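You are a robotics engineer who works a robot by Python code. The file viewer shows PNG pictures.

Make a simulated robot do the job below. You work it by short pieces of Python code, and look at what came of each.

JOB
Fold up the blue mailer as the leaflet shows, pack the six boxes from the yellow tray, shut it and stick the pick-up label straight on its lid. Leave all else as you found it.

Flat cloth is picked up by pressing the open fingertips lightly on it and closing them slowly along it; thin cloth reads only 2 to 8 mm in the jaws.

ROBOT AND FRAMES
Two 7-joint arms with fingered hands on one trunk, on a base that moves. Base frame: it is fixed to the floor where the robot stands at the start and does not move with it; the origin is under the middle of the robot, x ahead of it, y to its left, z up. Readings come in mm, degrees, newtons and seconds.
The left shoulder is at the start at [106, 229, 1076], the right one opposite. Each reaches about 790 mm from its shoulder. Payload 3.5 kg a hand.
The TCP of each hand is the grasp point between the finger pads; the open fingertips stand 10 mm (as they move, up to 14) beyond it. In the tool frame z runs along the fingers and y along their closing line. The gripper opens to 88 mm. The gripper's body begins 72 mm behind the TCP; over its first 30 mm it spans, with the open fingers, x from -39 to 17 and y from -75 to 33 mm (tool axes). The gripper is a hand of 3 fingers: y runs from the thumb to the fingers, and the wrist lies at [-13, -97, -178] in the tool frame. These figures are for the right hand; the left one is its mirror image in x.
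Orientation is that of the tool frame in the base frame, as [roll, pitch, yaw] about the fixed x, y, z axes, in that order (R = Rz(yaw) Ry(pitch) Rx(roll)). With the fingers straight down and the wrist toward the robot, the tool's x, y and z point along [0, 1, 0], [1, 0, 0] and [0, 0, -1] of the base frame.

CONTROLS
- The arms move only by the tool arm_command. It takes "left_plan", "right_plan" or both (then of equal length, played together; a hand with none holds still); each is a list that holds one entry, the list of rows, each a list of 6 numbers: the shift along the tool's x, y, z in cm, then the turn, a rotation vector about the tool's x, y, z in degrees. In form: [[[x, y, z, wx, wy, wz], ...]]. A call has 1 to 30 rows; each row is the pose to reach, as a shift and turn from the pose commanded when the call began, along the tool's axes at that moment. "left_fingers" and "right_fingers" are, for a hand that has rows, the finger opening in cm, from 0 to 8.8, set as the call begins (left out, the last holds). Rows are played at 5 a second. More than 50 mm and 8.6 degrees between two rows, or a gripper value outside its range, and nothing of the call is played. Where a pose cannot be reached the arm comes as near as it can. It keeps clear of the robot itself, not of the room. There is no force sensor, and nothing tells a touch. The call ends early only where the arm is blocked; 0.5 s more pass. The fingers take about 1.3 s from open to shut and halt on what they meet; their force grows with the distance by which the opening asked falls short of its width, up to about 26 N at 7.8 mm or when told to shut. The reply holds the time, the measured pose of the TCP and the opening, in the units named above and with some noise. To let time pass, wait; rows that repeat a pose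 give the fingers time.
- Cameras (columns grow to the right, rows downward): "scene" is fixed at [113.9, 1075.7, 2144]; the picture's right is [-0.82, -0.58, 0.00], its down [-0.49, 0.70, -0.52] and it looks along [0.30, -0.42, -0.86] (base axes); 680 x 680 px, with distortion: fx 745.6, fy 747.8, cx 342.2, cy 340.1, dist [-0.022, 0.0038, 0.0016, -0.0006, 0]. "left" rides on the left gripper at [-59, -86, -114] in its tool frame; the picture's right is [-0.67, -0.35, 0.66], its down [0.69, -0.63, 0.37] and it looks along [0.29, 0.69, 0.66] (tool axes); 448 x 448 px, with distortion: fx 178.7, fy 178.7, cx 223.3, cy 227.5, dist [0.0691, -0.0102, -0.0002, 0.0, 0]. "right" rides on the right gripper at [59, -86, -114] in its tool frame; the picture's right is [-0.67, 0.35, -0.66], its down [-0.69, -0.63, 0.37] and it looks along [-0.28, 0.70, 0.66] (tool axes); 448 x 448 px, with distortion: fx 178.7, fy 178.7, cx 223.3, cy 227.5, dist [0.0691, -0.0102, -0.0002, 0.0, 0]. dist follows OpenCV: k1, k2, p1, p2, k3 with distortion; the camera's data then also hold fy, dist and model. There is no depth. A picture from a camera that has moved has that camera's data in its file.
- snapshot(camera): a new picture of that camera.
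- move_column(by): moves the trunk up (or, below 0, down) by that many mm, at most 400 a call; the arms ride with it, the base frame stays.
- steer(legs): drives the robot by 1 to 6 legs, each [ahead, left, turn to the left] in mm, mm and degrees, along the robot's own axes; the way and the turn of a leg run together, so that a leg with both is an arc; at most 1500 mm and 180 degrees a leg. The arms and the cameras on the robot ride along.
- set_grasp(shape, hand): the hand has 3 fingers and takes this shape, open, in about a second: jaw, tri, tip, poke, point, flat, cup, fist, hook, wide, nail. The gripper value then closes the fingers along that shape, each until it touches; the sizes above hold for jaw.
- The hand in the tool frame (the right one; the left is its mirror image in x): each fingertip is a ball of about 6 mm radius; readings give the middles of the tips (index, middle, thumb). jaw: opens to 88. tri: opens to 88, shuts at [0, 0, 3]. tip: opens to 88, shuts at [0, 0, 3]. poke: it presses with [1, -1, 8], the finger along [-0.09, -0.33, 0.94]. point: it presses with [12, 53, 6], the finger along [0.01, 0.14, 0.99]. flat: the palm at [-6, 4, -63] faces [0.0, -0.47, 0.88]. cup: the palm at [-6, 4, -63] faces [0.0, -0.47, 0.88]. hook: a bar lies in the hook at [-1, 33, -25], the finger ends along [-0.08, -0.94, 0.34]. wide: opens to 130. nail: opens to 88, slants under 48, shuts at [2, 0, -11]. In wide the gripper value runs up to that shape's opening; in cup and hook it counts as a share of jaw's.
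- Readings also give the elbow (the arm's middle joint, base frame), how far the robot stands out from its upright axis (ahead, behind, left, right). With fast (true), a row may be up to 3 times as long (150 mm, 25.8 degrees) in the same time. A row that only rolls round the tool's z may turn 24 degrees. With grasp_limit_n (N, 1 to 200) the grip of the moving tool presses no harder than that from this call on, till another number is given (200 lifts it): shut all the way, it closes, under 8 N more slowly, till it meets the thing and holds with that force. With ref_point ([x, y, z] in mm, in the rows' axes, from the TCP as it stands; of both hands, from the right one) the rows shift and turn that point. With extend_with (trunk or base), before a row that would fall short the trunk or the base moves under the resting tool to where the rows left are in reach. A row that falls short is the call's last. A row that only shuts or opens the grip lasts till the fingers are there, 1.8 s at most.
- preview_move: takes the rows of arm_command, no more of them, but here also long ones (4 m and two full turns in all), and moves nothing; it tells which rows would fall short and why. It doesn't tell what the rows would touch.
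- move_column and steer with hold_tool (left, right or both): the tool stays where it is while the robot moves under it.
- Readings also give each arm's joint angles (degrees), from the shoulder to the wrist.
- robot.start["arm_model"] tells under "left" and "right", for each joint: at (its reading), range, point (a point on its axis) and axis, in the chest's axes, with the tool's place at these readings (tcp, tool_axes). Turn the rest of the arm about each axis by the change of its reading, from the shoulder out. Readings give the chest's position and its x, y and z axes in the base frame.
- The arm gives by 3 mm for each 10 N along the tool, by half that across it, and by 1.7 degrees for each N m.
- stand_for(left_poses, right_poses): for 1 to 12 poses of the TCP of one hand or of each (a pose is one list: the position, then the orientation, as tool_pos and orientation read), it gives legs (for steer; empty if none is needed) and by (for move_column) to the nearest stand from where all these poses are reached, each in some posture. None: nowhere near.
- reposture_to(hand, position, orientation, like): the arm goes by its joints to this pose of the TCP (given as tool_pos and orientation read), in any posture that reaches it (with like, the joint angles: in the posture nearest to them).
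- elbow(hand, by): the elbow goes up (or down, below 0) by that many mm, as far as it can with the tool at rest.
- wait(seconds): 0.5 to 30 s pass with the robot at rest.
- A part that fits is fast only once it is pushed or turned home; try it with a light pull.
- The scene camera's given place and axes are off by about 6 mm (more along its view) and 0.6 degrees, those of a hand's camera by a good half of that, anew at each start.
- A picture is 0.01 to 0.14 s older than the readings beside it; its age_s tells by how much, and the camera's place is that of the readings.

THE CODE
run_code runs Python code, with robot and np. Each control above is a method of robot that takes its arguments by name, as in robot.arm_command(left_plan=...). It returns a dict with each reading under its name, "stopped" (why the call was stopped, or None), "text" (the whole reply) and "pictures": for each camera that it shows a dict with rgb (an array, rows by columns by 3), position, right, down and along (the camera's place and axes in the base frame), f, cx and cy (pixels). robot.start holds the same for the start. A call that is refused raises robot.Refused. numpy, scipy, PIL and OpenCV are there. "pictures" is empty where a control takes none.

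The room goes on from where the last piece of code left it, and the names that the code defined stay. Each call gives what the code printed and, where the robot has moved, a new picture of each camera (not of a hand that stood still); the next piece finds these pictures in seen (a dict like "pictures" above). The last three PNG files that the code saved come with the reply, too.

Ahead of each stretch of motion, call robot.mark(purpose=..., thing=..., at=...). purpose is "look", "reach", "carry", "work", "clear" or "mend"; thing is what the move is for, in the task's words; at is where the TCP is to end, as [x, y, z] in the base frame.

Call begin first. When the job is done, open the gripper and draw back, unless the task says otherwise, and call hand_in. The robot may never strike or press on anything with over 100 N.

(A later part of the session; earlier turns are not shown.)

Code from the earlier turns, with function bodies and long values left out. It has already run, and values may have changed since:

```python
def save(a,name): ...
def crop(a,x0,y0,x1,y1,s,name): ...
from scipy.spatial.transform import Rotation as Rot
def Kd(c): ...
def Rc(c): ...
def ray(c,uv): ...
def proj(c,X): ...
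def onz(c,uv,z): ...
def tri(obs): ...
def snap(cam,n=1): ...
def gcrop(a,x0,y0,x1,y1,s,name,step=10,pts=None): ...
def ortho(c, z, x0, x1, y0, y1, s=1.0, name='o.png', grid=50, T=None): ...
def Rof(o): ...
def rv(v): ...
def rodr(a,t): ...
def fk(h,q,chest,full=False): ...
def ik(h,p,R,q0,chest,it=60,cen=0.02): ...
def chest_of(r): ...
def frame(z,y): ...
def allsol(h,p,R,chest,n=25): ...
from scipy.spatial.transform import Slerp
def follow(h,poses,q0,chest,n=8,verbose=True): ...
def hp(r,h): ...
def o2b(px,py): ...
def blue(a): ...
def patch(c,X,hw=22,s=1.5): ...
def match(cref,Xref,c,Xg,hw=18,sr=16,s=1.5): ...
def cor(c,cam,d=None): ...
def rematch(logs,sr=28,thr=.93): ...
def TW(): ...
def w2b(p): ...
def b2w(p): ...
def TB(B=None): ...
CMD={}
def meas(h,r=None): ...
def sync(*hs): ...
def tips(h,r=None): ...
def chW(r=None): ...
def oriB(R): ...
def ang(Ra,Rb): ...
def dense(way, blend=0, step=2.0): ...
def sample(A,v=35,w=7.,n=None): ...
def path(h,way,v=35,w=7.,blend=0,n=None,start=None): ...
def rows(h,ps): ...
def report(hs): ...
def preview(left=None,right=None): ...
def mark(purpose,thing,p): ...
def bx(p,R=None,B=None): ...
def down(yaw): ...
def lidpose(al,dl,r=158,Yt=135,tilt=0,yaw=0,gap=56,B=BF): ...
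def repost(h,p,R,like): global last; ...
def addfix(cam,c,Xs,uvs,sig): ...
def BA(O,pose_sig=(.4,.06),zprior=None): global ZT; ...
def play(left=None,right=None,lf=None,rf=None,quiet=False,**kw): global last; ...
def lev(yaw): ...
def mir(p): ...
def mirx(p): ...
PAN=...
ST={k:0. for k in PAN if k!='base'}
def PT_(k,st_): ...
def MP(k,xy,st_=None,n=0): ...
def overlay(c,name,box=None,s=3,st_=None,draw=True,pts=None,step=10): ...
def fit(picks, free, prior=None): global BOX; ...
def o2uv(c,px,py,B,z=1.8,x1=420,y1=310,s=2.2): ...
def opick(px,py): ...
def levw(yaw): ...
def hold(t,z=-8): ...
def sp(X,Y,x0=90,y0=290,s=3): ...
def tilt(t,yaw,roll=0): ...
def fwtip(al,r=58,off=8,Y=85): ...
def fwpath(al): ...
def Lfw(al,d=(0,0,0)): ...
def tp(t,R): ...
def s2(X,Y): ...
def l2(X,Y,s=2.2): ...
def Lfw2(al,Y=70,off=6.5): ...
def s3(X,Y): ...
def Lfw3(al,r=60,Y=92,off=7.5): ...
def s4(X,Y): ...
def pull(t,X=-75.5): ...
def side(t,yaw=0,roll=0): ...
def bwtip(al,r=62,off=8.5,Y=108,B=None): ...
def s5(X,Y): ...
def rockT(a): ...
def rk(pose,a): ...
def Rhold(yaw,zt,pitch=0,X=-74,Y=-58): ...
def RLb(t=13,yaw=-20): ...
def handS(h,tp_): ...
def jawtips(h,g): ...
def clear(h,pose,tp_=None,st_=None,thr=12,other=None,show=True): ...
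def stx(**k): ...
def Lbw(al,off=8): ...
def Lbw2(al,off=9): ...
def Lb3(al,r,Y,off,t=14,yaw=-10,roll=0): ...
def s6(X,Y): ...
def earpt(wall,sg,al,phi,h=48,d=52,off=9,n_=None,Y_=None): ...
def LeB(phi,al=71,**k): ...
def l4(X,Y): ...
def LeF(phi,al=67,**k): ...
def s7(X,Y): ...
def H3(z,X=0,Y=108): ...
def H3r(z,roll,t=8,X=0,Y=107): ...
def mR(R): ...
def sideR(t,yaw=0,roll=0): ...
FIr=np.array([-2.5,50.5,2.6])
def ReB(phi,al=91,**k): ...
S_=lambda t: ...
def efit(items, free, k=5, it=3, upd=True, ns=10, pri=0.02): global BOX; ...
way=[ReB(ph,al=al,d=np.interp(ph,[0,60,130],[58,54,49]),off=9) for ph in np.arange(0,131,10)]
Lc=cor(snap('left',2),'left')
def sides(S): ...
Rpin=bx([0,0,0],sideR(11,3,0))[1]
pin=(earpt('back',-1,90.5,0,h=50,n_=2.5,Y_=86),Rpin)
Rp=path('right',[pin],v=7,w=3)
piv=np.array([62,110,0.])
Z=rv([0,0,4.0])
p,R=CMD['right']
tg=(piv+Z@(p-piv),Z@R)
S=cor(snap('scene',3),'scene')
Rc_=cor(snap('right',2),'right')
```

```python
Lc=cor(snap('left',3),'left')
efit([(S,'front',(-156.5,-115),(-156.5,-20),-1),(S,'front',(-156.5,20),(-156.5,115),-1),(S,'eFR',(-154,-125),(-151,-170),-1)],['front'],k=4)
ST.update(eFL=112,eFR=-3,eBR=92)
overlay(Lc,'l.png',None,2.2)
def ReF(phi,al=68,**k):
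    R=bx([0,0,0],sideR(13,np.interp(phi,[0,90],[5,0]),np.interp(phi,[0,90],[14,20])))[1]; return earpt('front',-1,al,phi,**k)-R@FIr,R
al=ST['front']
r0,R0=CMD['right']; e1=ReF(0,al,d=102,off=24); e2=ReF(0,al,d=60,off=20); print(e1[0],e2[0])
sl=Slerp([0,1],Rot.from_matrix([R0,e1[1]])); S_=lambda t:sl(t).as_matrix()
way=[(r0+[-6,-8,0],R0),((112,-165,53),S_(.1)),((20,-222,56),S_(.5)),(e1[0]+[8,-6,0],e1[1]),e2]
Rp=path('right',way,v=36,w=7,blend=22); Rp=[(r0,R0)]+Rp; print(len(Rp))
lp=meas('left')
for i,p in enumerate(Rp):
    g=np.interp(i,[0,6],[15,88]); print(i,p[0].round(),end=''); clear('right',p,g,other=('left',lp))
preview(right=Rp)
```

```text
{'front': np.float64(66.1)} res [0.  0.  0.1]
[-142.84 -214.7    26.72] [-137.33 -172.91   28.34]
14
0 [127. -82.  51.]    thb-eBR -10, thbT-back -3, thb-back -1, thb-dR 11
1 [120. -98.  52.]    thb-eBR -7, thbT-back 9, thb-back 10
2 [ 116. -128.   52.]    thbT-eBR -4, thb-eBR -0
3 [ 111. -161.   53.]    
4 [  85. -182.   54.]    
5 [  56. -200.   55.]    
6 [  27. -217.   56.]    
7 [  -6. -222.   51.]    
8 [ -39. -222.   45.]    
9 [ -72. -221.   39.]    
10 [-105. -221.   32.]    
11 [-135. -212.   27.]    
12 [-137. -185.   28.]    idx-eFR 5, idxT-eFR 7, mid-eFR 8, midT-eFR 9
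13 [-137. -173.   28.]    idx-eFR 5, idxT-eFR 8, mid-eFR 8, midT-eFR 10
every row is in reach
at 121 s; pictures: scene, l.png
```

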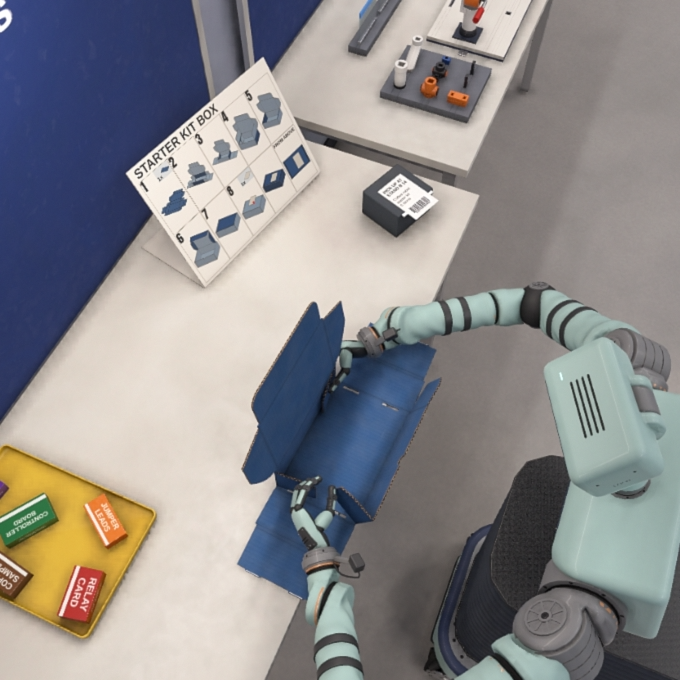

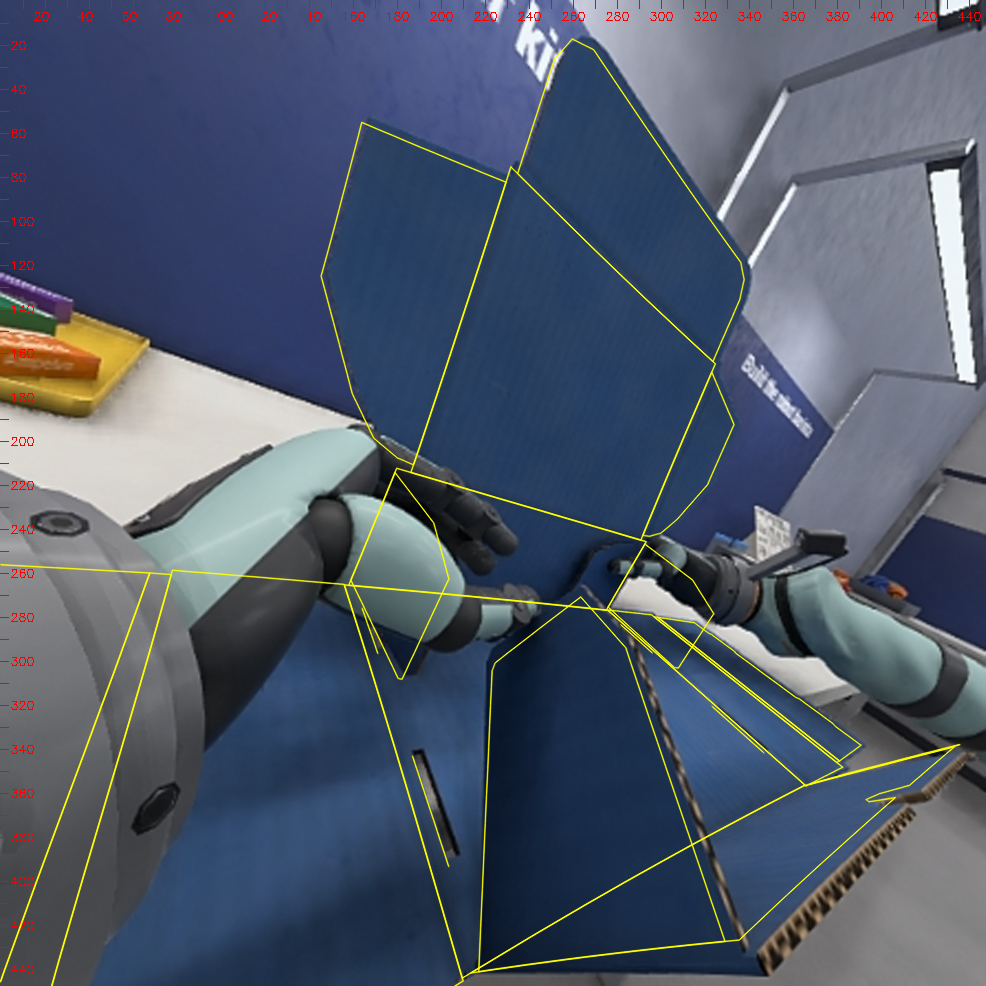

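```python
e1=ReF(0,al,d=102,off=28); e2=ReF(0,al,d=60,off=23)
way=[(r0+[-4,-8,0],R0),((114,-165,53),S_(.1)),((20,-224,56),S_(.5)),(e1[0]+[8,-8,0],e1[1]),e2]
Rp=[(r0,R0)]+path('right',way,v=34,w=7,blend=22)
mark('reach','right front ear of the mailer',Rp[-1][0])
play(right=Rp,rf=88); report(['left'])
S=cor(snap('scene',3),'scene'); Rc_=cor(snap('right',2),'right')
def sides(S): return [(S,'iL',(78.5,210),(76,275),1),(S,'oL',(82,140),(82,198),1),(S,'iL',(74,280),(60,280),1),(S,'iL',(25,280),(-15,280),1),(S,'iR',(78.5,-212),(76,-275),1),(S,'iR',(25,-280),(-15,-280),1)]
efit(sides(S),['x','y','th'])
overlay(S,'s.png',(220,290,480,610),3); overlay(Rc_,'r.png',None,2.2)
```

```text
t 129.4 rows 14
right W[-138.2 -172.4   26.2] gap 89.5 q[-20  36   3 134 121 -34   1] dev [ 1.9  0.4 -1. ] rot [-0.1 -0.3 -0.2]
    tipsW [[-92.0, -173.4, 43.3], [-88.3, -174.5, 27.5], [-187.1, -168.6, 13.9]] tool [[6.0, 48.9, 1.3], [-10.0, 48.7, 4.3], [0.0, -50.6, -0.1]]
left W[ 34.4 106.3  69. ] gap 15.4 q[ 68  73 -82 112  72  32  54] dev [-0.7 -0.8  5.8] rot [ 0.1 -1.1  0.2]
    tipsW [[46.4, 101.5, 77.0], [50.2, 104.0, 63.8], [19.5, 104.7, 63.9]] tool [[-5.4, 13.9, 3.2], [8.6, 14.0, 3.3], [0.6, -15.6, 2.5]]
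{'x': np.float64(39.0), 'y': np.float64(2.6), 'th': np.float64(-2.7)} res [ 0.3 -0.2  0.   0.1 -0.  -0.2]
at 129 s; pictures: scene, right, s.png, r.png
```

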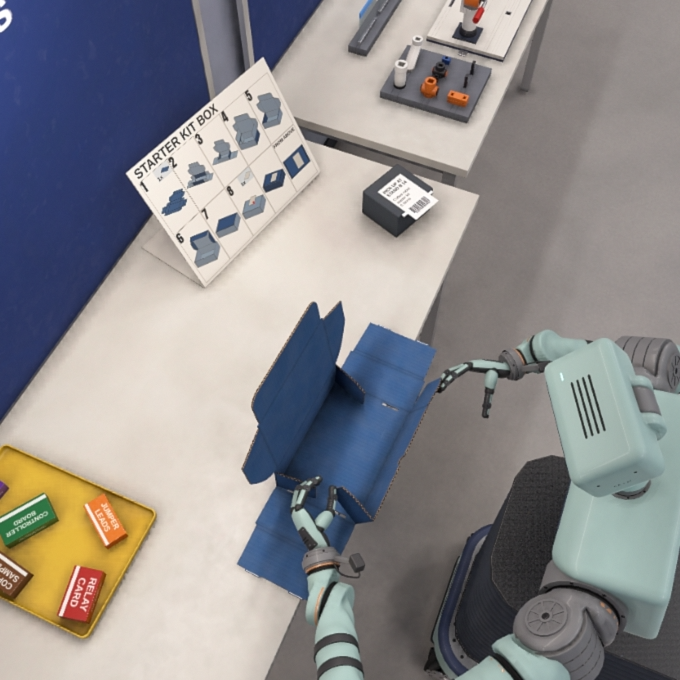

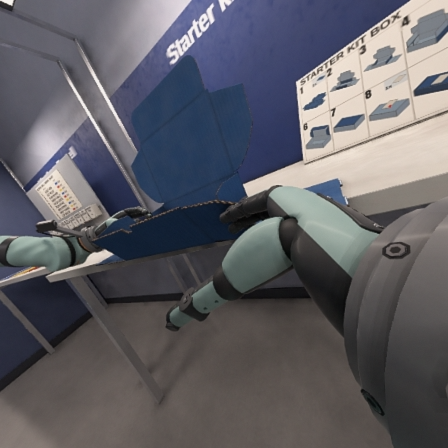

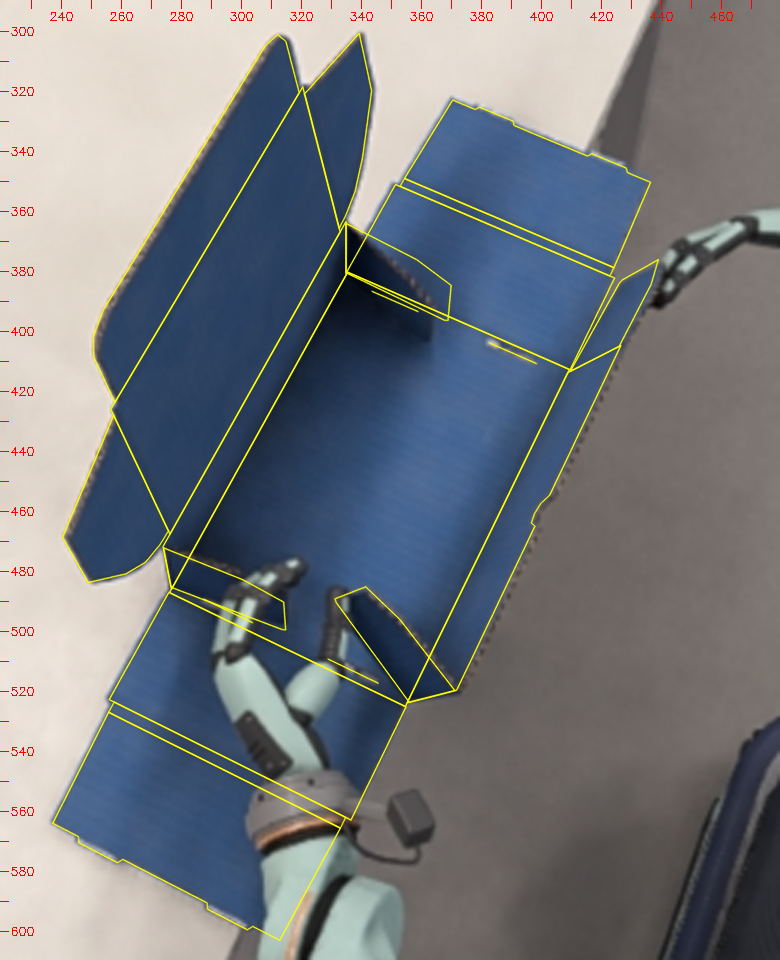

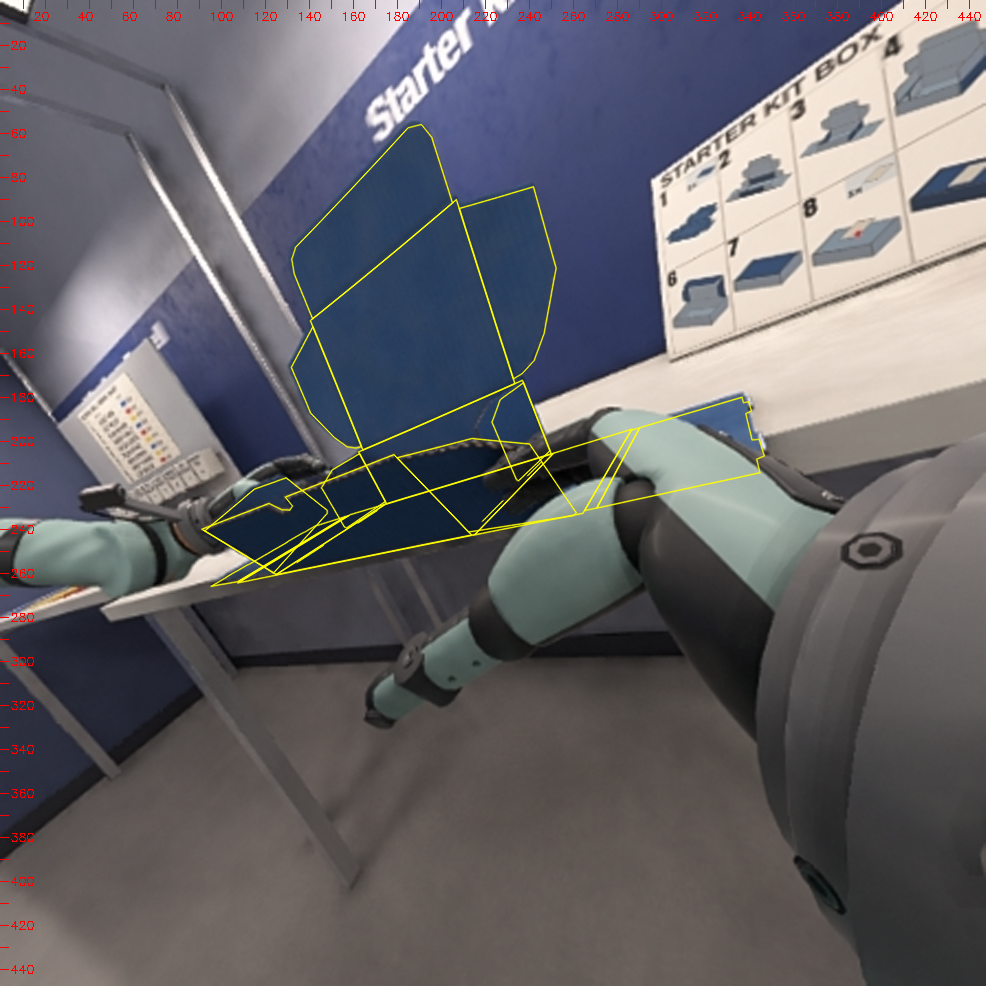

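```python
ST['eBR']=108
gcrop(np.clip(S['rgb'].astype(float)*2.2,0,255).astype(np.uint8),320,350,390,420,10,'c.png',5,proj(S,w2b(MP('eBR',PAN['eBR'][3]))))
Lc=cor(snap('left',3),'left'); c2=dict(Lc); c2['rgb']=np.clip(Lc['rgb'].astype(float)*2,0,255).astype(np.uint8); overlay(c2,'l.png',(240,220,360,340),7)
al=ST['front']
def alF(ph): return al+np.interp(ph,[0,40,90,130],[0,2,1,-2])
phs=np.arange(0,131,10)
way=[ReF(ph,alF(ph),d=np.interp(ph,[0,60,130],[58,54,49]),off=10) for ph in phs]
lp=meas('left')
for ph,p in zip(phs,way):
    print(ph,p[0].round(),end=''); clear('right',p,88,stx(eFR=ph,front=alF(ph)),thr=9,other=('left',lp))
Rp=path('right',way,v=15,w=7,blend=6); preview(right=Rp)
```

```text
0 [-129. -171.   32.]    idx-eFR -1, idxT-eFR 1, mid-eFR 2, midT-eFR 4
10 [-120. -172.   36.]    idxT-eFR 1, idx-eFR 1, midT-eFR 4, mid-eFR 4
20 [-110. -171.   40.]    idxT-eFR 1, idx-eFR 2, midT-eFR 4, mid-eFR 5
30 [-101. -169.   43.]    idxT-eFR 1, idx-eFR 3, midT-eFR 4, mid-eFR 6
40 [ -92. -166.   45.]    idxT-eFR 1, idx-eFR 3, midT-eFR 4, mid-eFR 7
50 [ -85. -160.   48.]    idxT-eFR 1, idx-eFR 4, midT-eFR 4, mid-eFR 7
60 [ -79. -154.   49.]    idxT-eFR 1, midT-eFR 4, idx-eFR 5, mid-eFR 8
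70 [ -74. -147.   51.]    idxT-eFR 1, midT-eFR 5, idx-eFR 5, mid-eFR 8
80 [ -70. -139.   52.]    idxT-eFR 1, midT-eFR 5, idx-eFR 5, mid-eFR 9
90 [ -68. -131.   52.]    idxT-eFR 2, midT-eFR 4, idx-eFR 6, mid-eFR 9
100 [ -68. -122.   52.]    idxT-eFR 2, midT-eFR 4, idx-eFR 6, mid-eFR 9
110 [ -70. -113.   52.]    idxT-eFR 2, midT-eFR 4, idx-eFR 6, mid-eFR 8
120 [ -73. -104.   51.]    idxT-eFR 2, midT-eFR 4, idx-eFR 6, mid-eFR 8
130 [-77. -97.  50.]    idxT-eFR 2, midT-eFR 4, idx-eFR 6, mid-eFR 7
every row is in reach
at 129 s; pictures: scene, c.png, l.png
```

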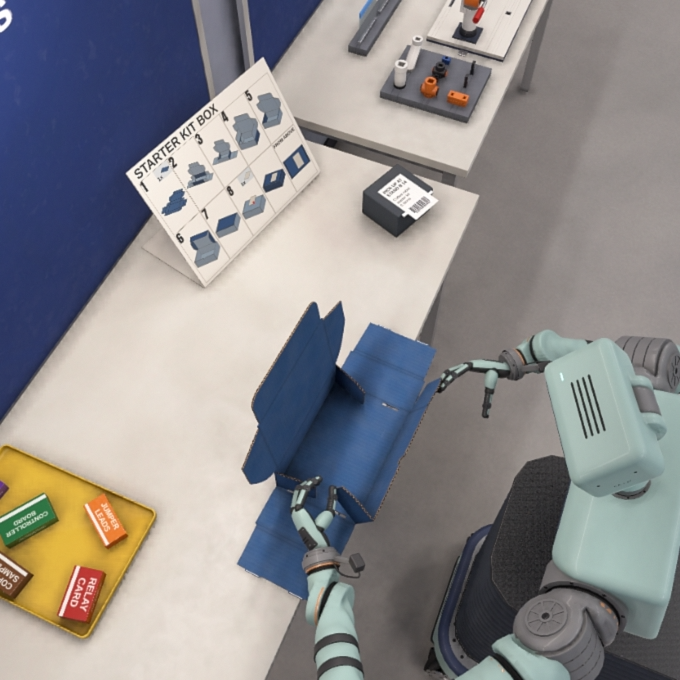

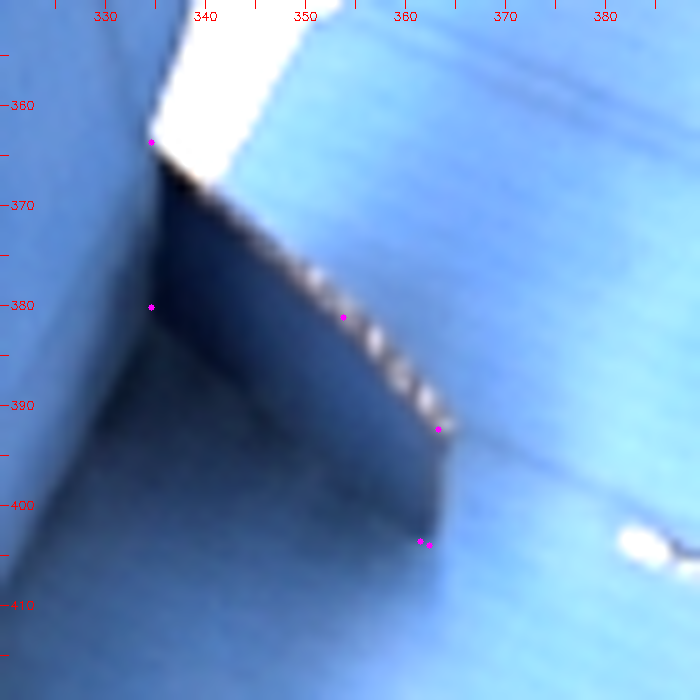

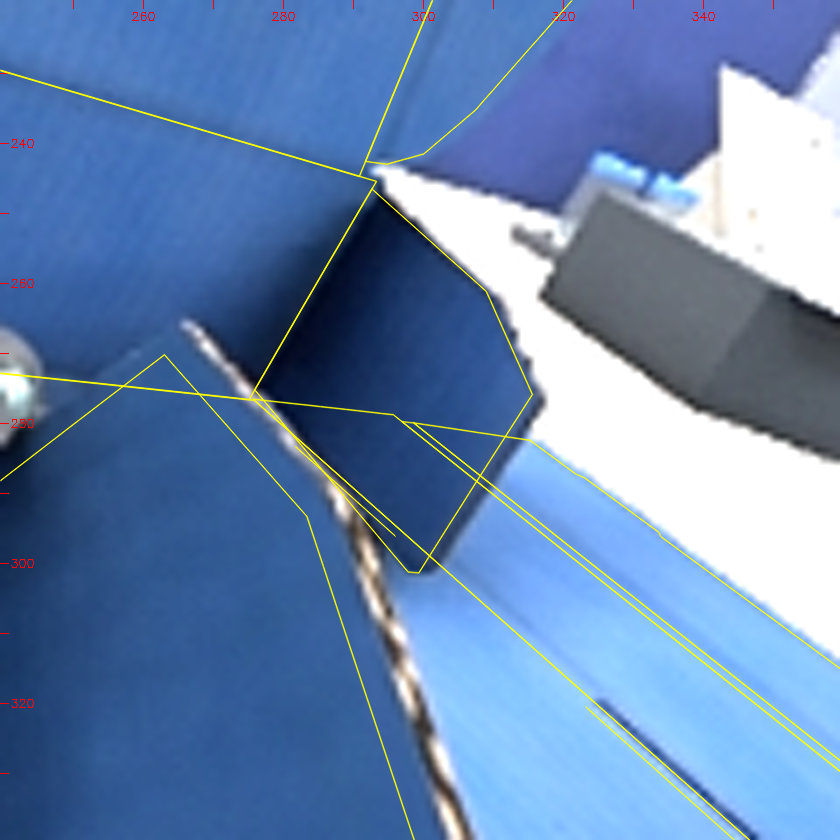

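```python
ST['eBR']=106
Rp=path('right',way,v=15,w=7,blend=6)
mark('work','right front ear of the mailer',Rp[-1][0])
play(right=Rp); report(['left'])
S=cor(snap('scene',3),'scene'); Rc_=cor(snap('right',2),'right'); Lc=cor(snap('left',2),'left')
def sides(S): return [(S,'iL',(78.5,210),(76,275),1),(S,'oL',(82,140),(82,198),1),(S,'iL',(74,280),(60,280),1),(S,'iL',(25,280),(-15,280),1),(S,'iR',(78.5,-212),(76,-275),1),(S,'iR',(74,-280),(60,-280),1)]
ST['eFR']=128; efit(sides(S),['x','y','th'])
overlay(S,'s.png',(220,290,480,610),3); overlay(Rc_,'r.png',None,2.2); overlay(Lc,'l.png',None,2.2)
```

```text
t 132.3 rows 11
right W[-74.7 -97.   49.7] gap 88.6 q[  3  42 -13 131  99 -22  16] dev [ 2.3 -0.4 -0.3] rot [-0.2 -0.1 -0.4]
    tipsW [[-29.4, -92.6, 70.0], [-24.9, -94.0, 57.1], [-122.4, -98.5, 32.8]] tool [[4.6, 49.6, 2.0], [-9.0, 49.5, 3.8], [0.0, -50.6, -0.1]]
left W[ 34.8 106.7  67. ] gap 15.4 q[ 68  73 -82 112  73  32  55] dev [-0.3 -0.3  3.8] rot [ 0.1 -0.2  0.2]
    tipsW [[46.9, 102.0, 74.9], [49.7, 105.0, 61.3], [19.8, 105.1, 62.1]] tool [[-5.4, 13.9, 3.2], [8.8, 13.1, 2.8], [0.6, -15.6, 2.5]]
{'x': np.float64(41.7), 'y': np.float64(6.0), 'th': np.float64(-0.0)} res [ 1.1 -4.2 -1.8  2.5  0.1  0. ]
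at 132 s; pictures: scene, right, left, s.png, r.png, l.png
```

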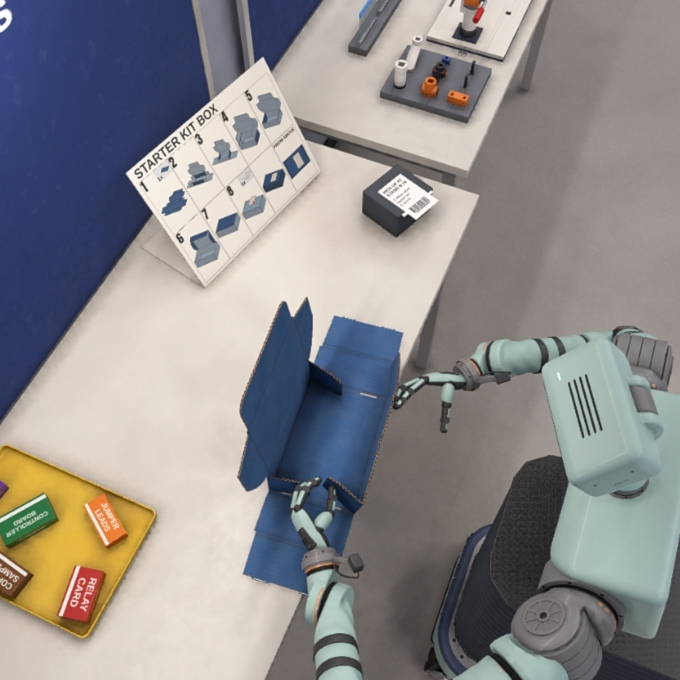

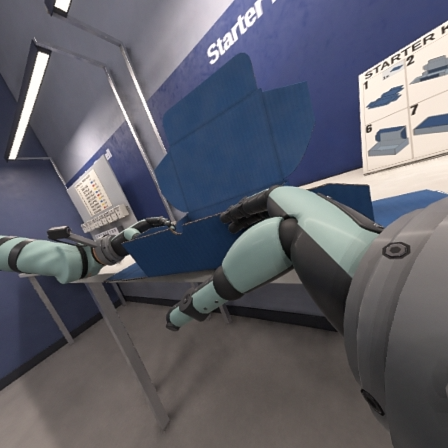

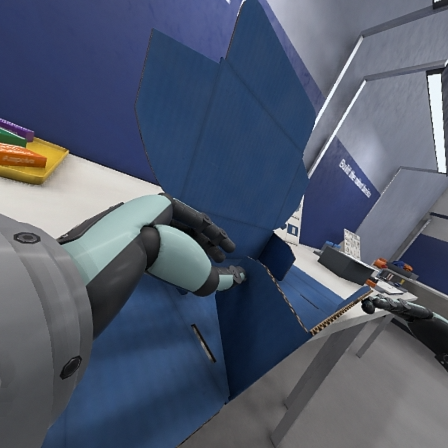

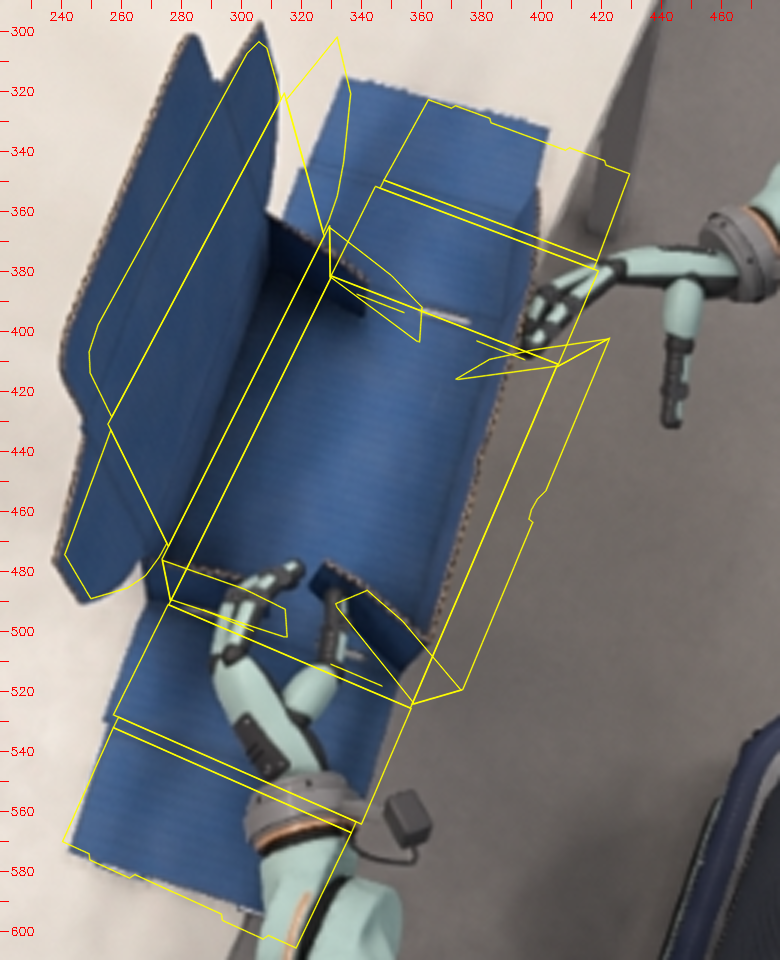

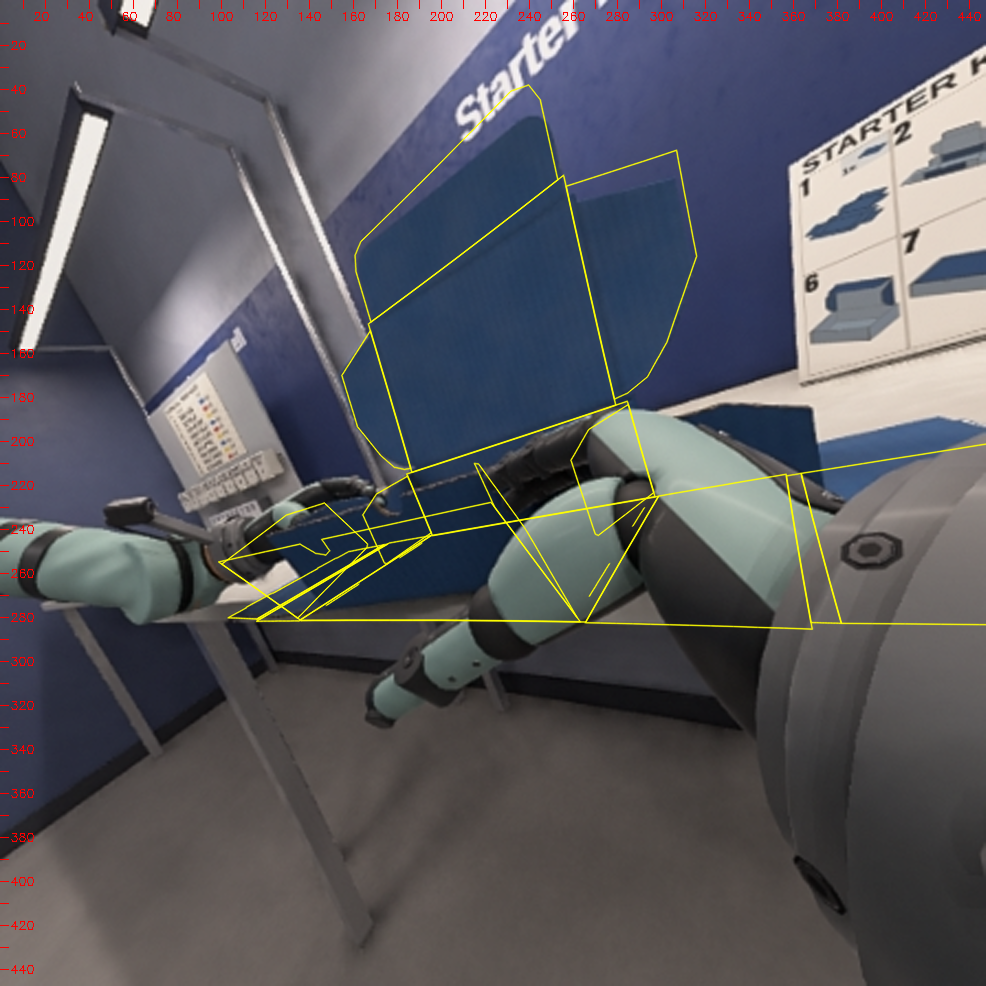

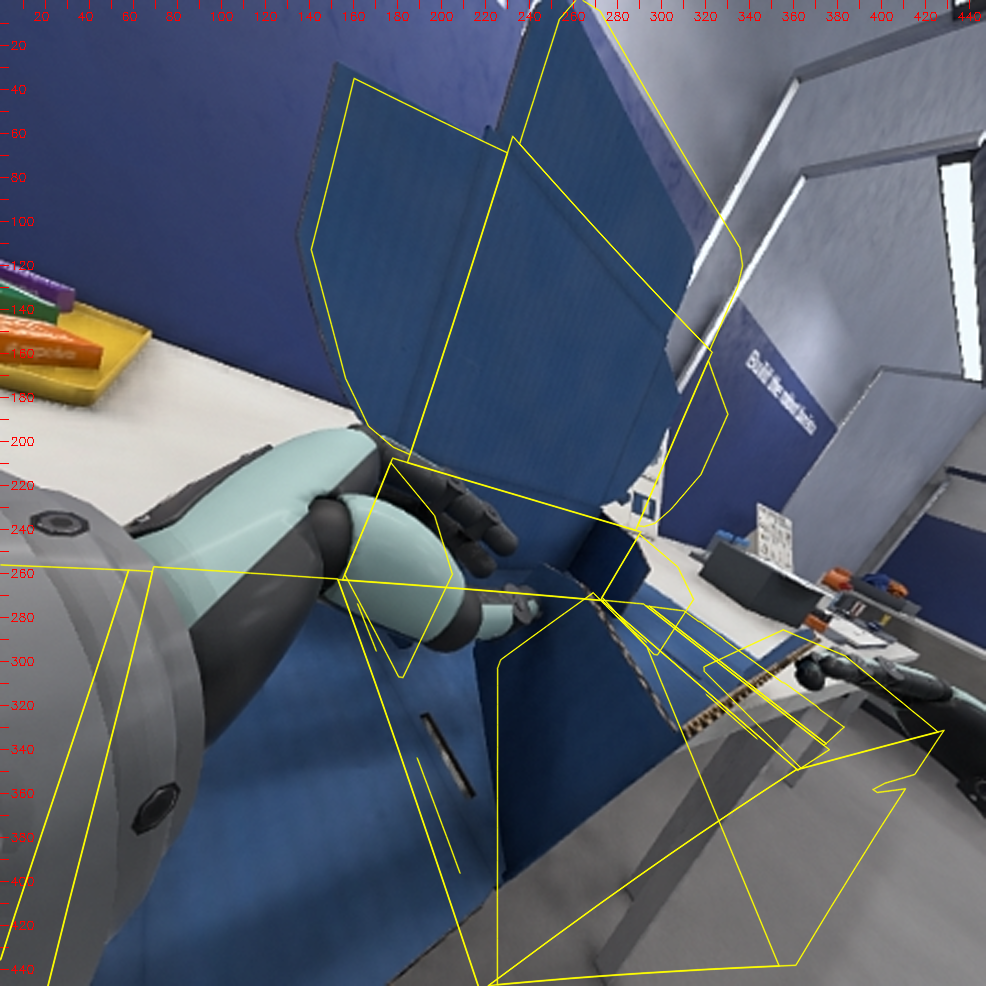

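```python
ST.update(x=68,y=-3,th=8,front=82,eFR=0,eFL=118)
def p_(X,Y): return sp(X,Y,220,290,3)
fit([(S,'iR',(75.5,-280),p_(345,77)),(S,'iR',(-75.5,-280),p_(549,129)),(S,'iL',(75.5,280),p_(68,850)),(S,'oL',(82,200.5),p_(104,720)),(S,'oR',(82,-200.5),p_(299,170))],['x','y','th'])
efit([(S,'iL',(78.5,210),(76,275),1),(S,'oL',(82,140),(82,198),1),(S,'iL',(74,280),(60,280),1),(S,'iL',(25,280),(-15,280),1),(S,'iR',(78.5,-212),(76,-275),1),(S,'iR',(25,-280),(-25,-280),1),(S,'iR',(-78.5,-232),(-76,-275),1)],['x','y','th'],k=3)
efit([(S,'front',(-156.5,-115),(-156.5,-20),-1),(S,'front',(-156.5,20),(-156.5,115),-1)],['front'],k=4)
overlay(S,'s.png',(220,290,480,610),3); overlay(Rc_,'r.png',(200,150,448,300),4); overlay(Lc,'l.png',(200,200,448,448),4)
```

```text
{'x': 70.1, 'y': 2.5, 'th': 6.9} res [[-0.7, 0.2], [0.1, 0.2], [0.1, 0.3], [-0.1, -0.3], [0.6, -0.5]]
{'x': np.float64(69.9), 'y': np.float64(2.5), 'th': np.float64(7.1)} res [ 0.1 -0.2  0.2  0.  -0.7 -0.1  0.5]
{'front': np.float64(79.9)} res [0. 0.]
at 132 s; pictures: s.png, r.png, l.png
```

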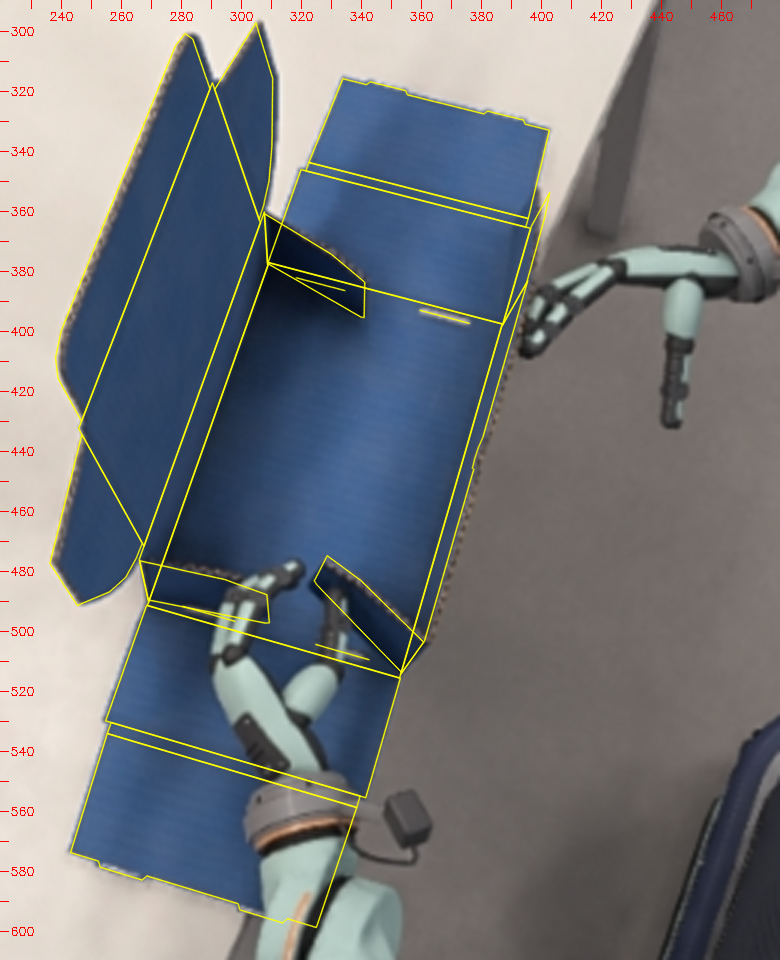

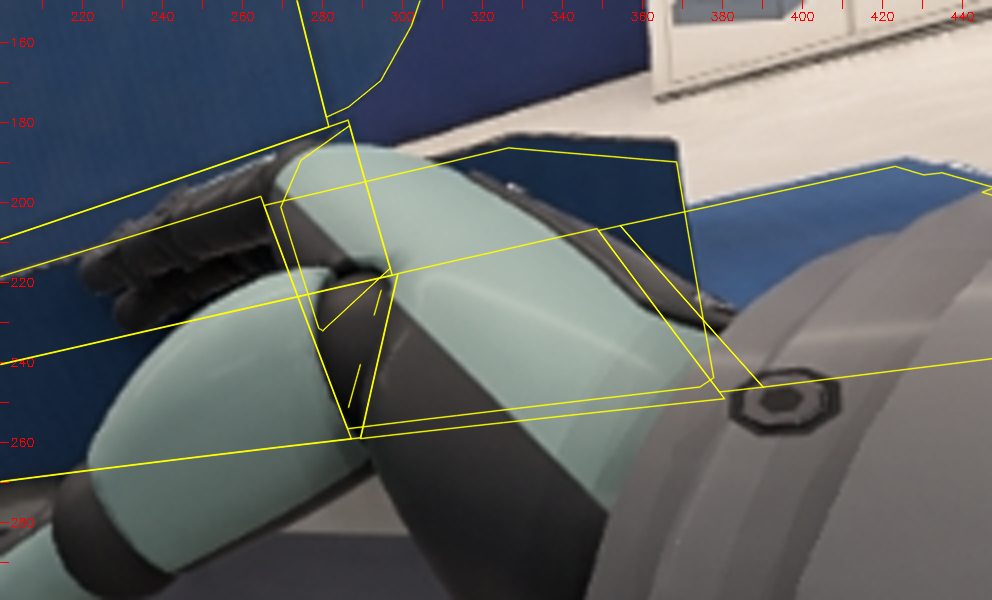

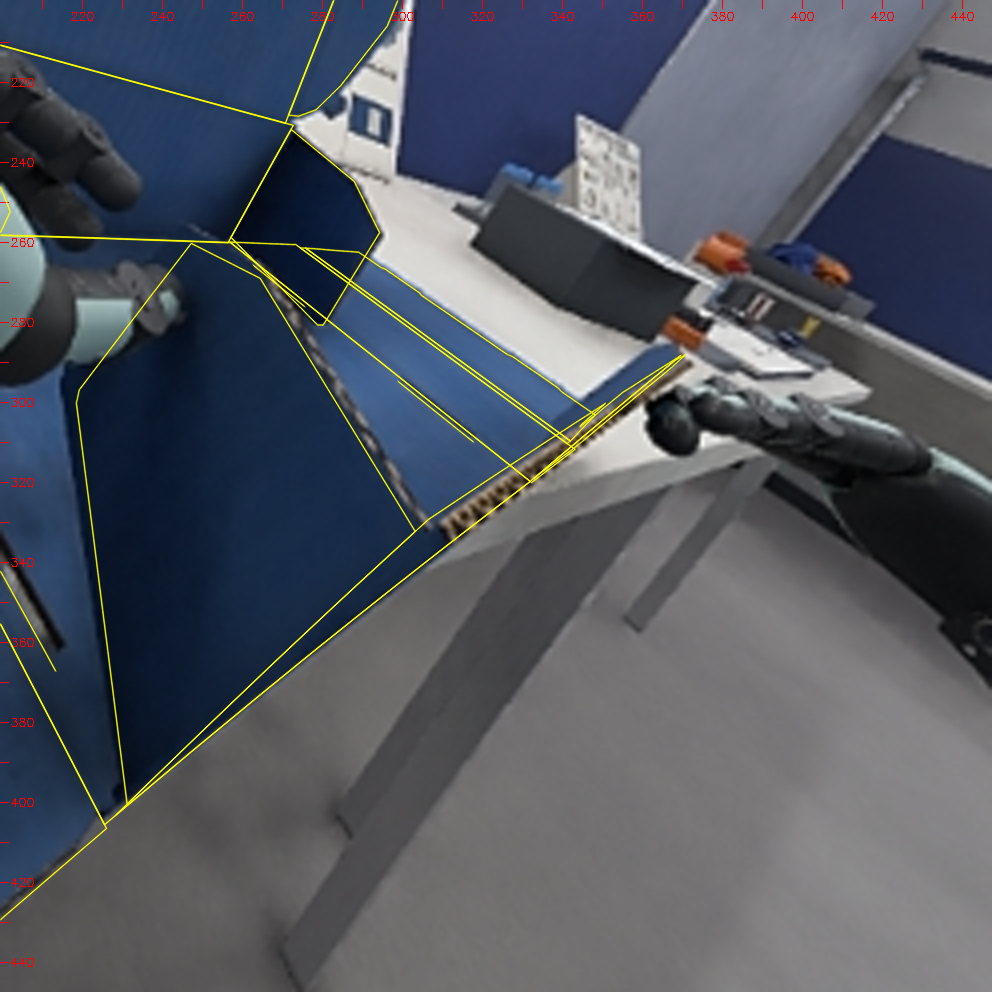

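```python
fit([(Rc_,'eFR',(-138,-199.5),sp(676,141,200,150,4)),(Rc_,'eFR',(-150.5,-174),sp(512,135,200,150,4)),(S,'eFR',(-138,-199.5),p_(538,188))],['eFR'])
gcrop(np.clip(S['rgb'].astype(float)*1.8,0,255).astype(np.uint8),370,335,420,415,10,'c.png',5,proj(S,w2b(MP('eFR',PAN['eFR'][3]))))
al=66.5
def hF(ph): return np.interp(ph,[0,70,130],[49,50,54])
def dF(ph): return np.interp(ph,[0,60,130],[64,58,49])
r0,R0=CMD['right']; e2=ReF(4,al,h=49,d=64,off=15); print(r0,e2[0])
sl=Slerp([0,1],Rot.from_matrix([R0,e2[1]])); S_=lambda t:sl(t).as_matrix()
mid=((r0+e2[0])/2+[-14,4,-3],S_(.5))
R1=path('right',[mid,e2],v=22,w=7,blend=12)
sw=[ReF(ph,alF(ph),h=hF(ph),d=dF(ph),off=10) for ph in np.arange(10,51,10)]
R2=path('right',sw,v=12,w=7,blend=6,start=e2)
for i,p in enumerate(R1): print(i,p[0].round(),end=''); clear('right',p,88,stx(front=66.5))
preview(right=R1+R2)
```

```text
{'eFR': 5.2} res [[-3.1, 2.4], [-1.9, 1.4], [0.2, 0.2]]
[-76.99 -96.56  49.92] [ -66.03 -203.95   33.07]
0 [ -79. -106.   48.]    idx-front -4, idxT-front -4, mid-front -3, midT-front -3, mid-eFR -1, idx-eFR 5
1 [ -82. -124.   44.]    idx-front 1, idx-eFR 2, idxT-front 2, mid-eFR 3, mid-front 3, midT-front 4, midT-eFR 10, idxT-eFR 12
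2 [ -85. -143.   39.]    idx-eFR 9, idxT-eFR 9, idxT-front 9, idx-front 10, midT-eFR 11, mid-eFR 11
3 [ -80. -163.   37.]    idx-eFR 9, idxT-eFR 10
4 [ -73. -182.   35.]    idx-eFR 8, idxT-eFR 9, midT-eFR 11, mid-eFR 11
5 [ -68. -197.   34.]    idx-eFR 7, idxT-eFR 8, mid-eFR 10, midT-eFR 10
6 [ -66. -204.   33.]    idx-eFR 7, idxT-eFR 7, mid-eFR 10, midT-eFR 10
every row is in reach
at 132 s; pictures: scene, c.png
```

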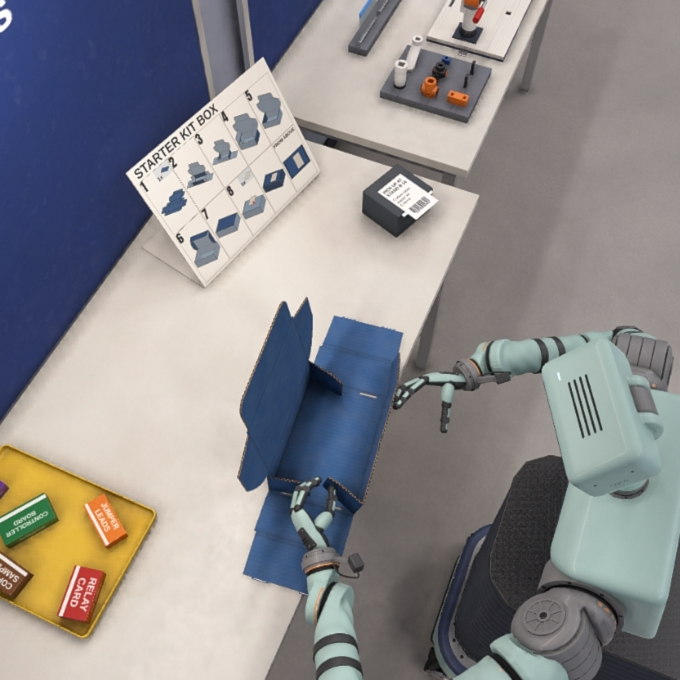

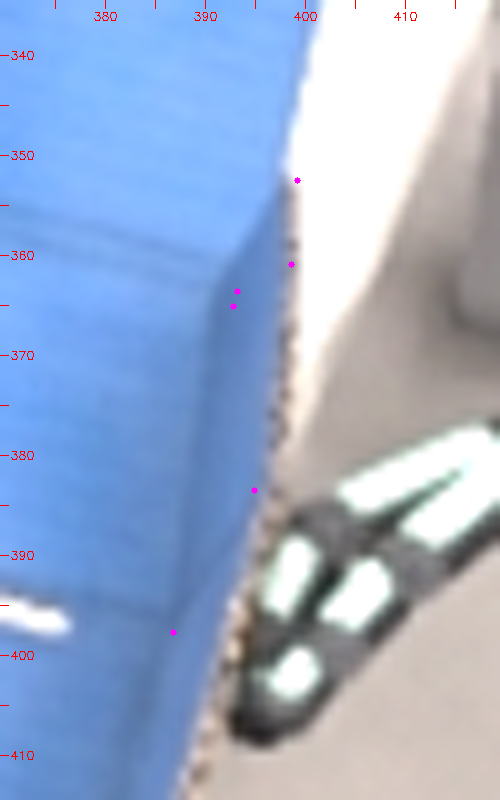

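```python
ST['eFR']=8
mark('mend','right front ear of the mailer',R1[-1][0])
play(right=R1,quiet=True)
S=cor(snap('scene',2),'scene'); Rc_=cor(snap('right',2),'right')
def sides(S): return [(S,'iL',(78.5,210),(76,275),1),(S,'oL',(82,140),(82,198),1),(S,'iL',(74,280),(60,280),1),(S,'iL',(25,280),(-15,280),1),(S,'iR',(78.5,-212),(76,-275),1),(S,'iR',(25,-280),(-25,-280),1)]
efit(sides(S),['x','y','th'],k=3); ST['front']=68
efit([(S,'front',(-156.5,-115),(-156.5,-20),-1),(S,'front',(-156.5,20),(-156.5,115),-1)],['front'],k=4)
report(['right','left'])
overlay(S,'s.png',(220,290,480,610),3); overlay(Rc_,'r.png',(80,120,380,300),3.3)
```

```text
{'x': np.float64(69.2), 'y': np.float64(2.5), 'th': np.float64(6.9)} res [ 0.2 -0.2  0.   0.  -0.  -0.1]
{'front': np.float64(76.5)} res [-0. -0.]
right W[ -62.9 -204.3   32.4] gap 88.6 q[ -2  44   4 117 137 -48   4] dev [ 3.2 -0.3 -0.7] rot [-0.3 -0.6 -0.2]
    tipsW [[-16.4, -196.7, 48.6], [-12.4, -197.8, 35.7], [-111.6, -209.1, 19.7]] tool [[4.6, 49.6, 2.0], [-8.9, 50.1, 3.8], [0.0, -50.6, -0.1]]
left W[ 36.2 108.6  65.3] gap 14.9 q[ 68  73 -82 112  73  32  55] dev [1.1 1.5 2.1] rot [ 0.  -0.1  0.3]
    tipsW [[48.3, 103.8, 73.1], [52.5, 105.6, 59.2], [21.2, 106.9, 60.4]] tool [[-5.4, 13.9, 3.2], [9.2, 14.5, 4.2], [0.6, -15.6, 2.5]]
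at 134 s; pictures: scene, right, s.png, r.png
```

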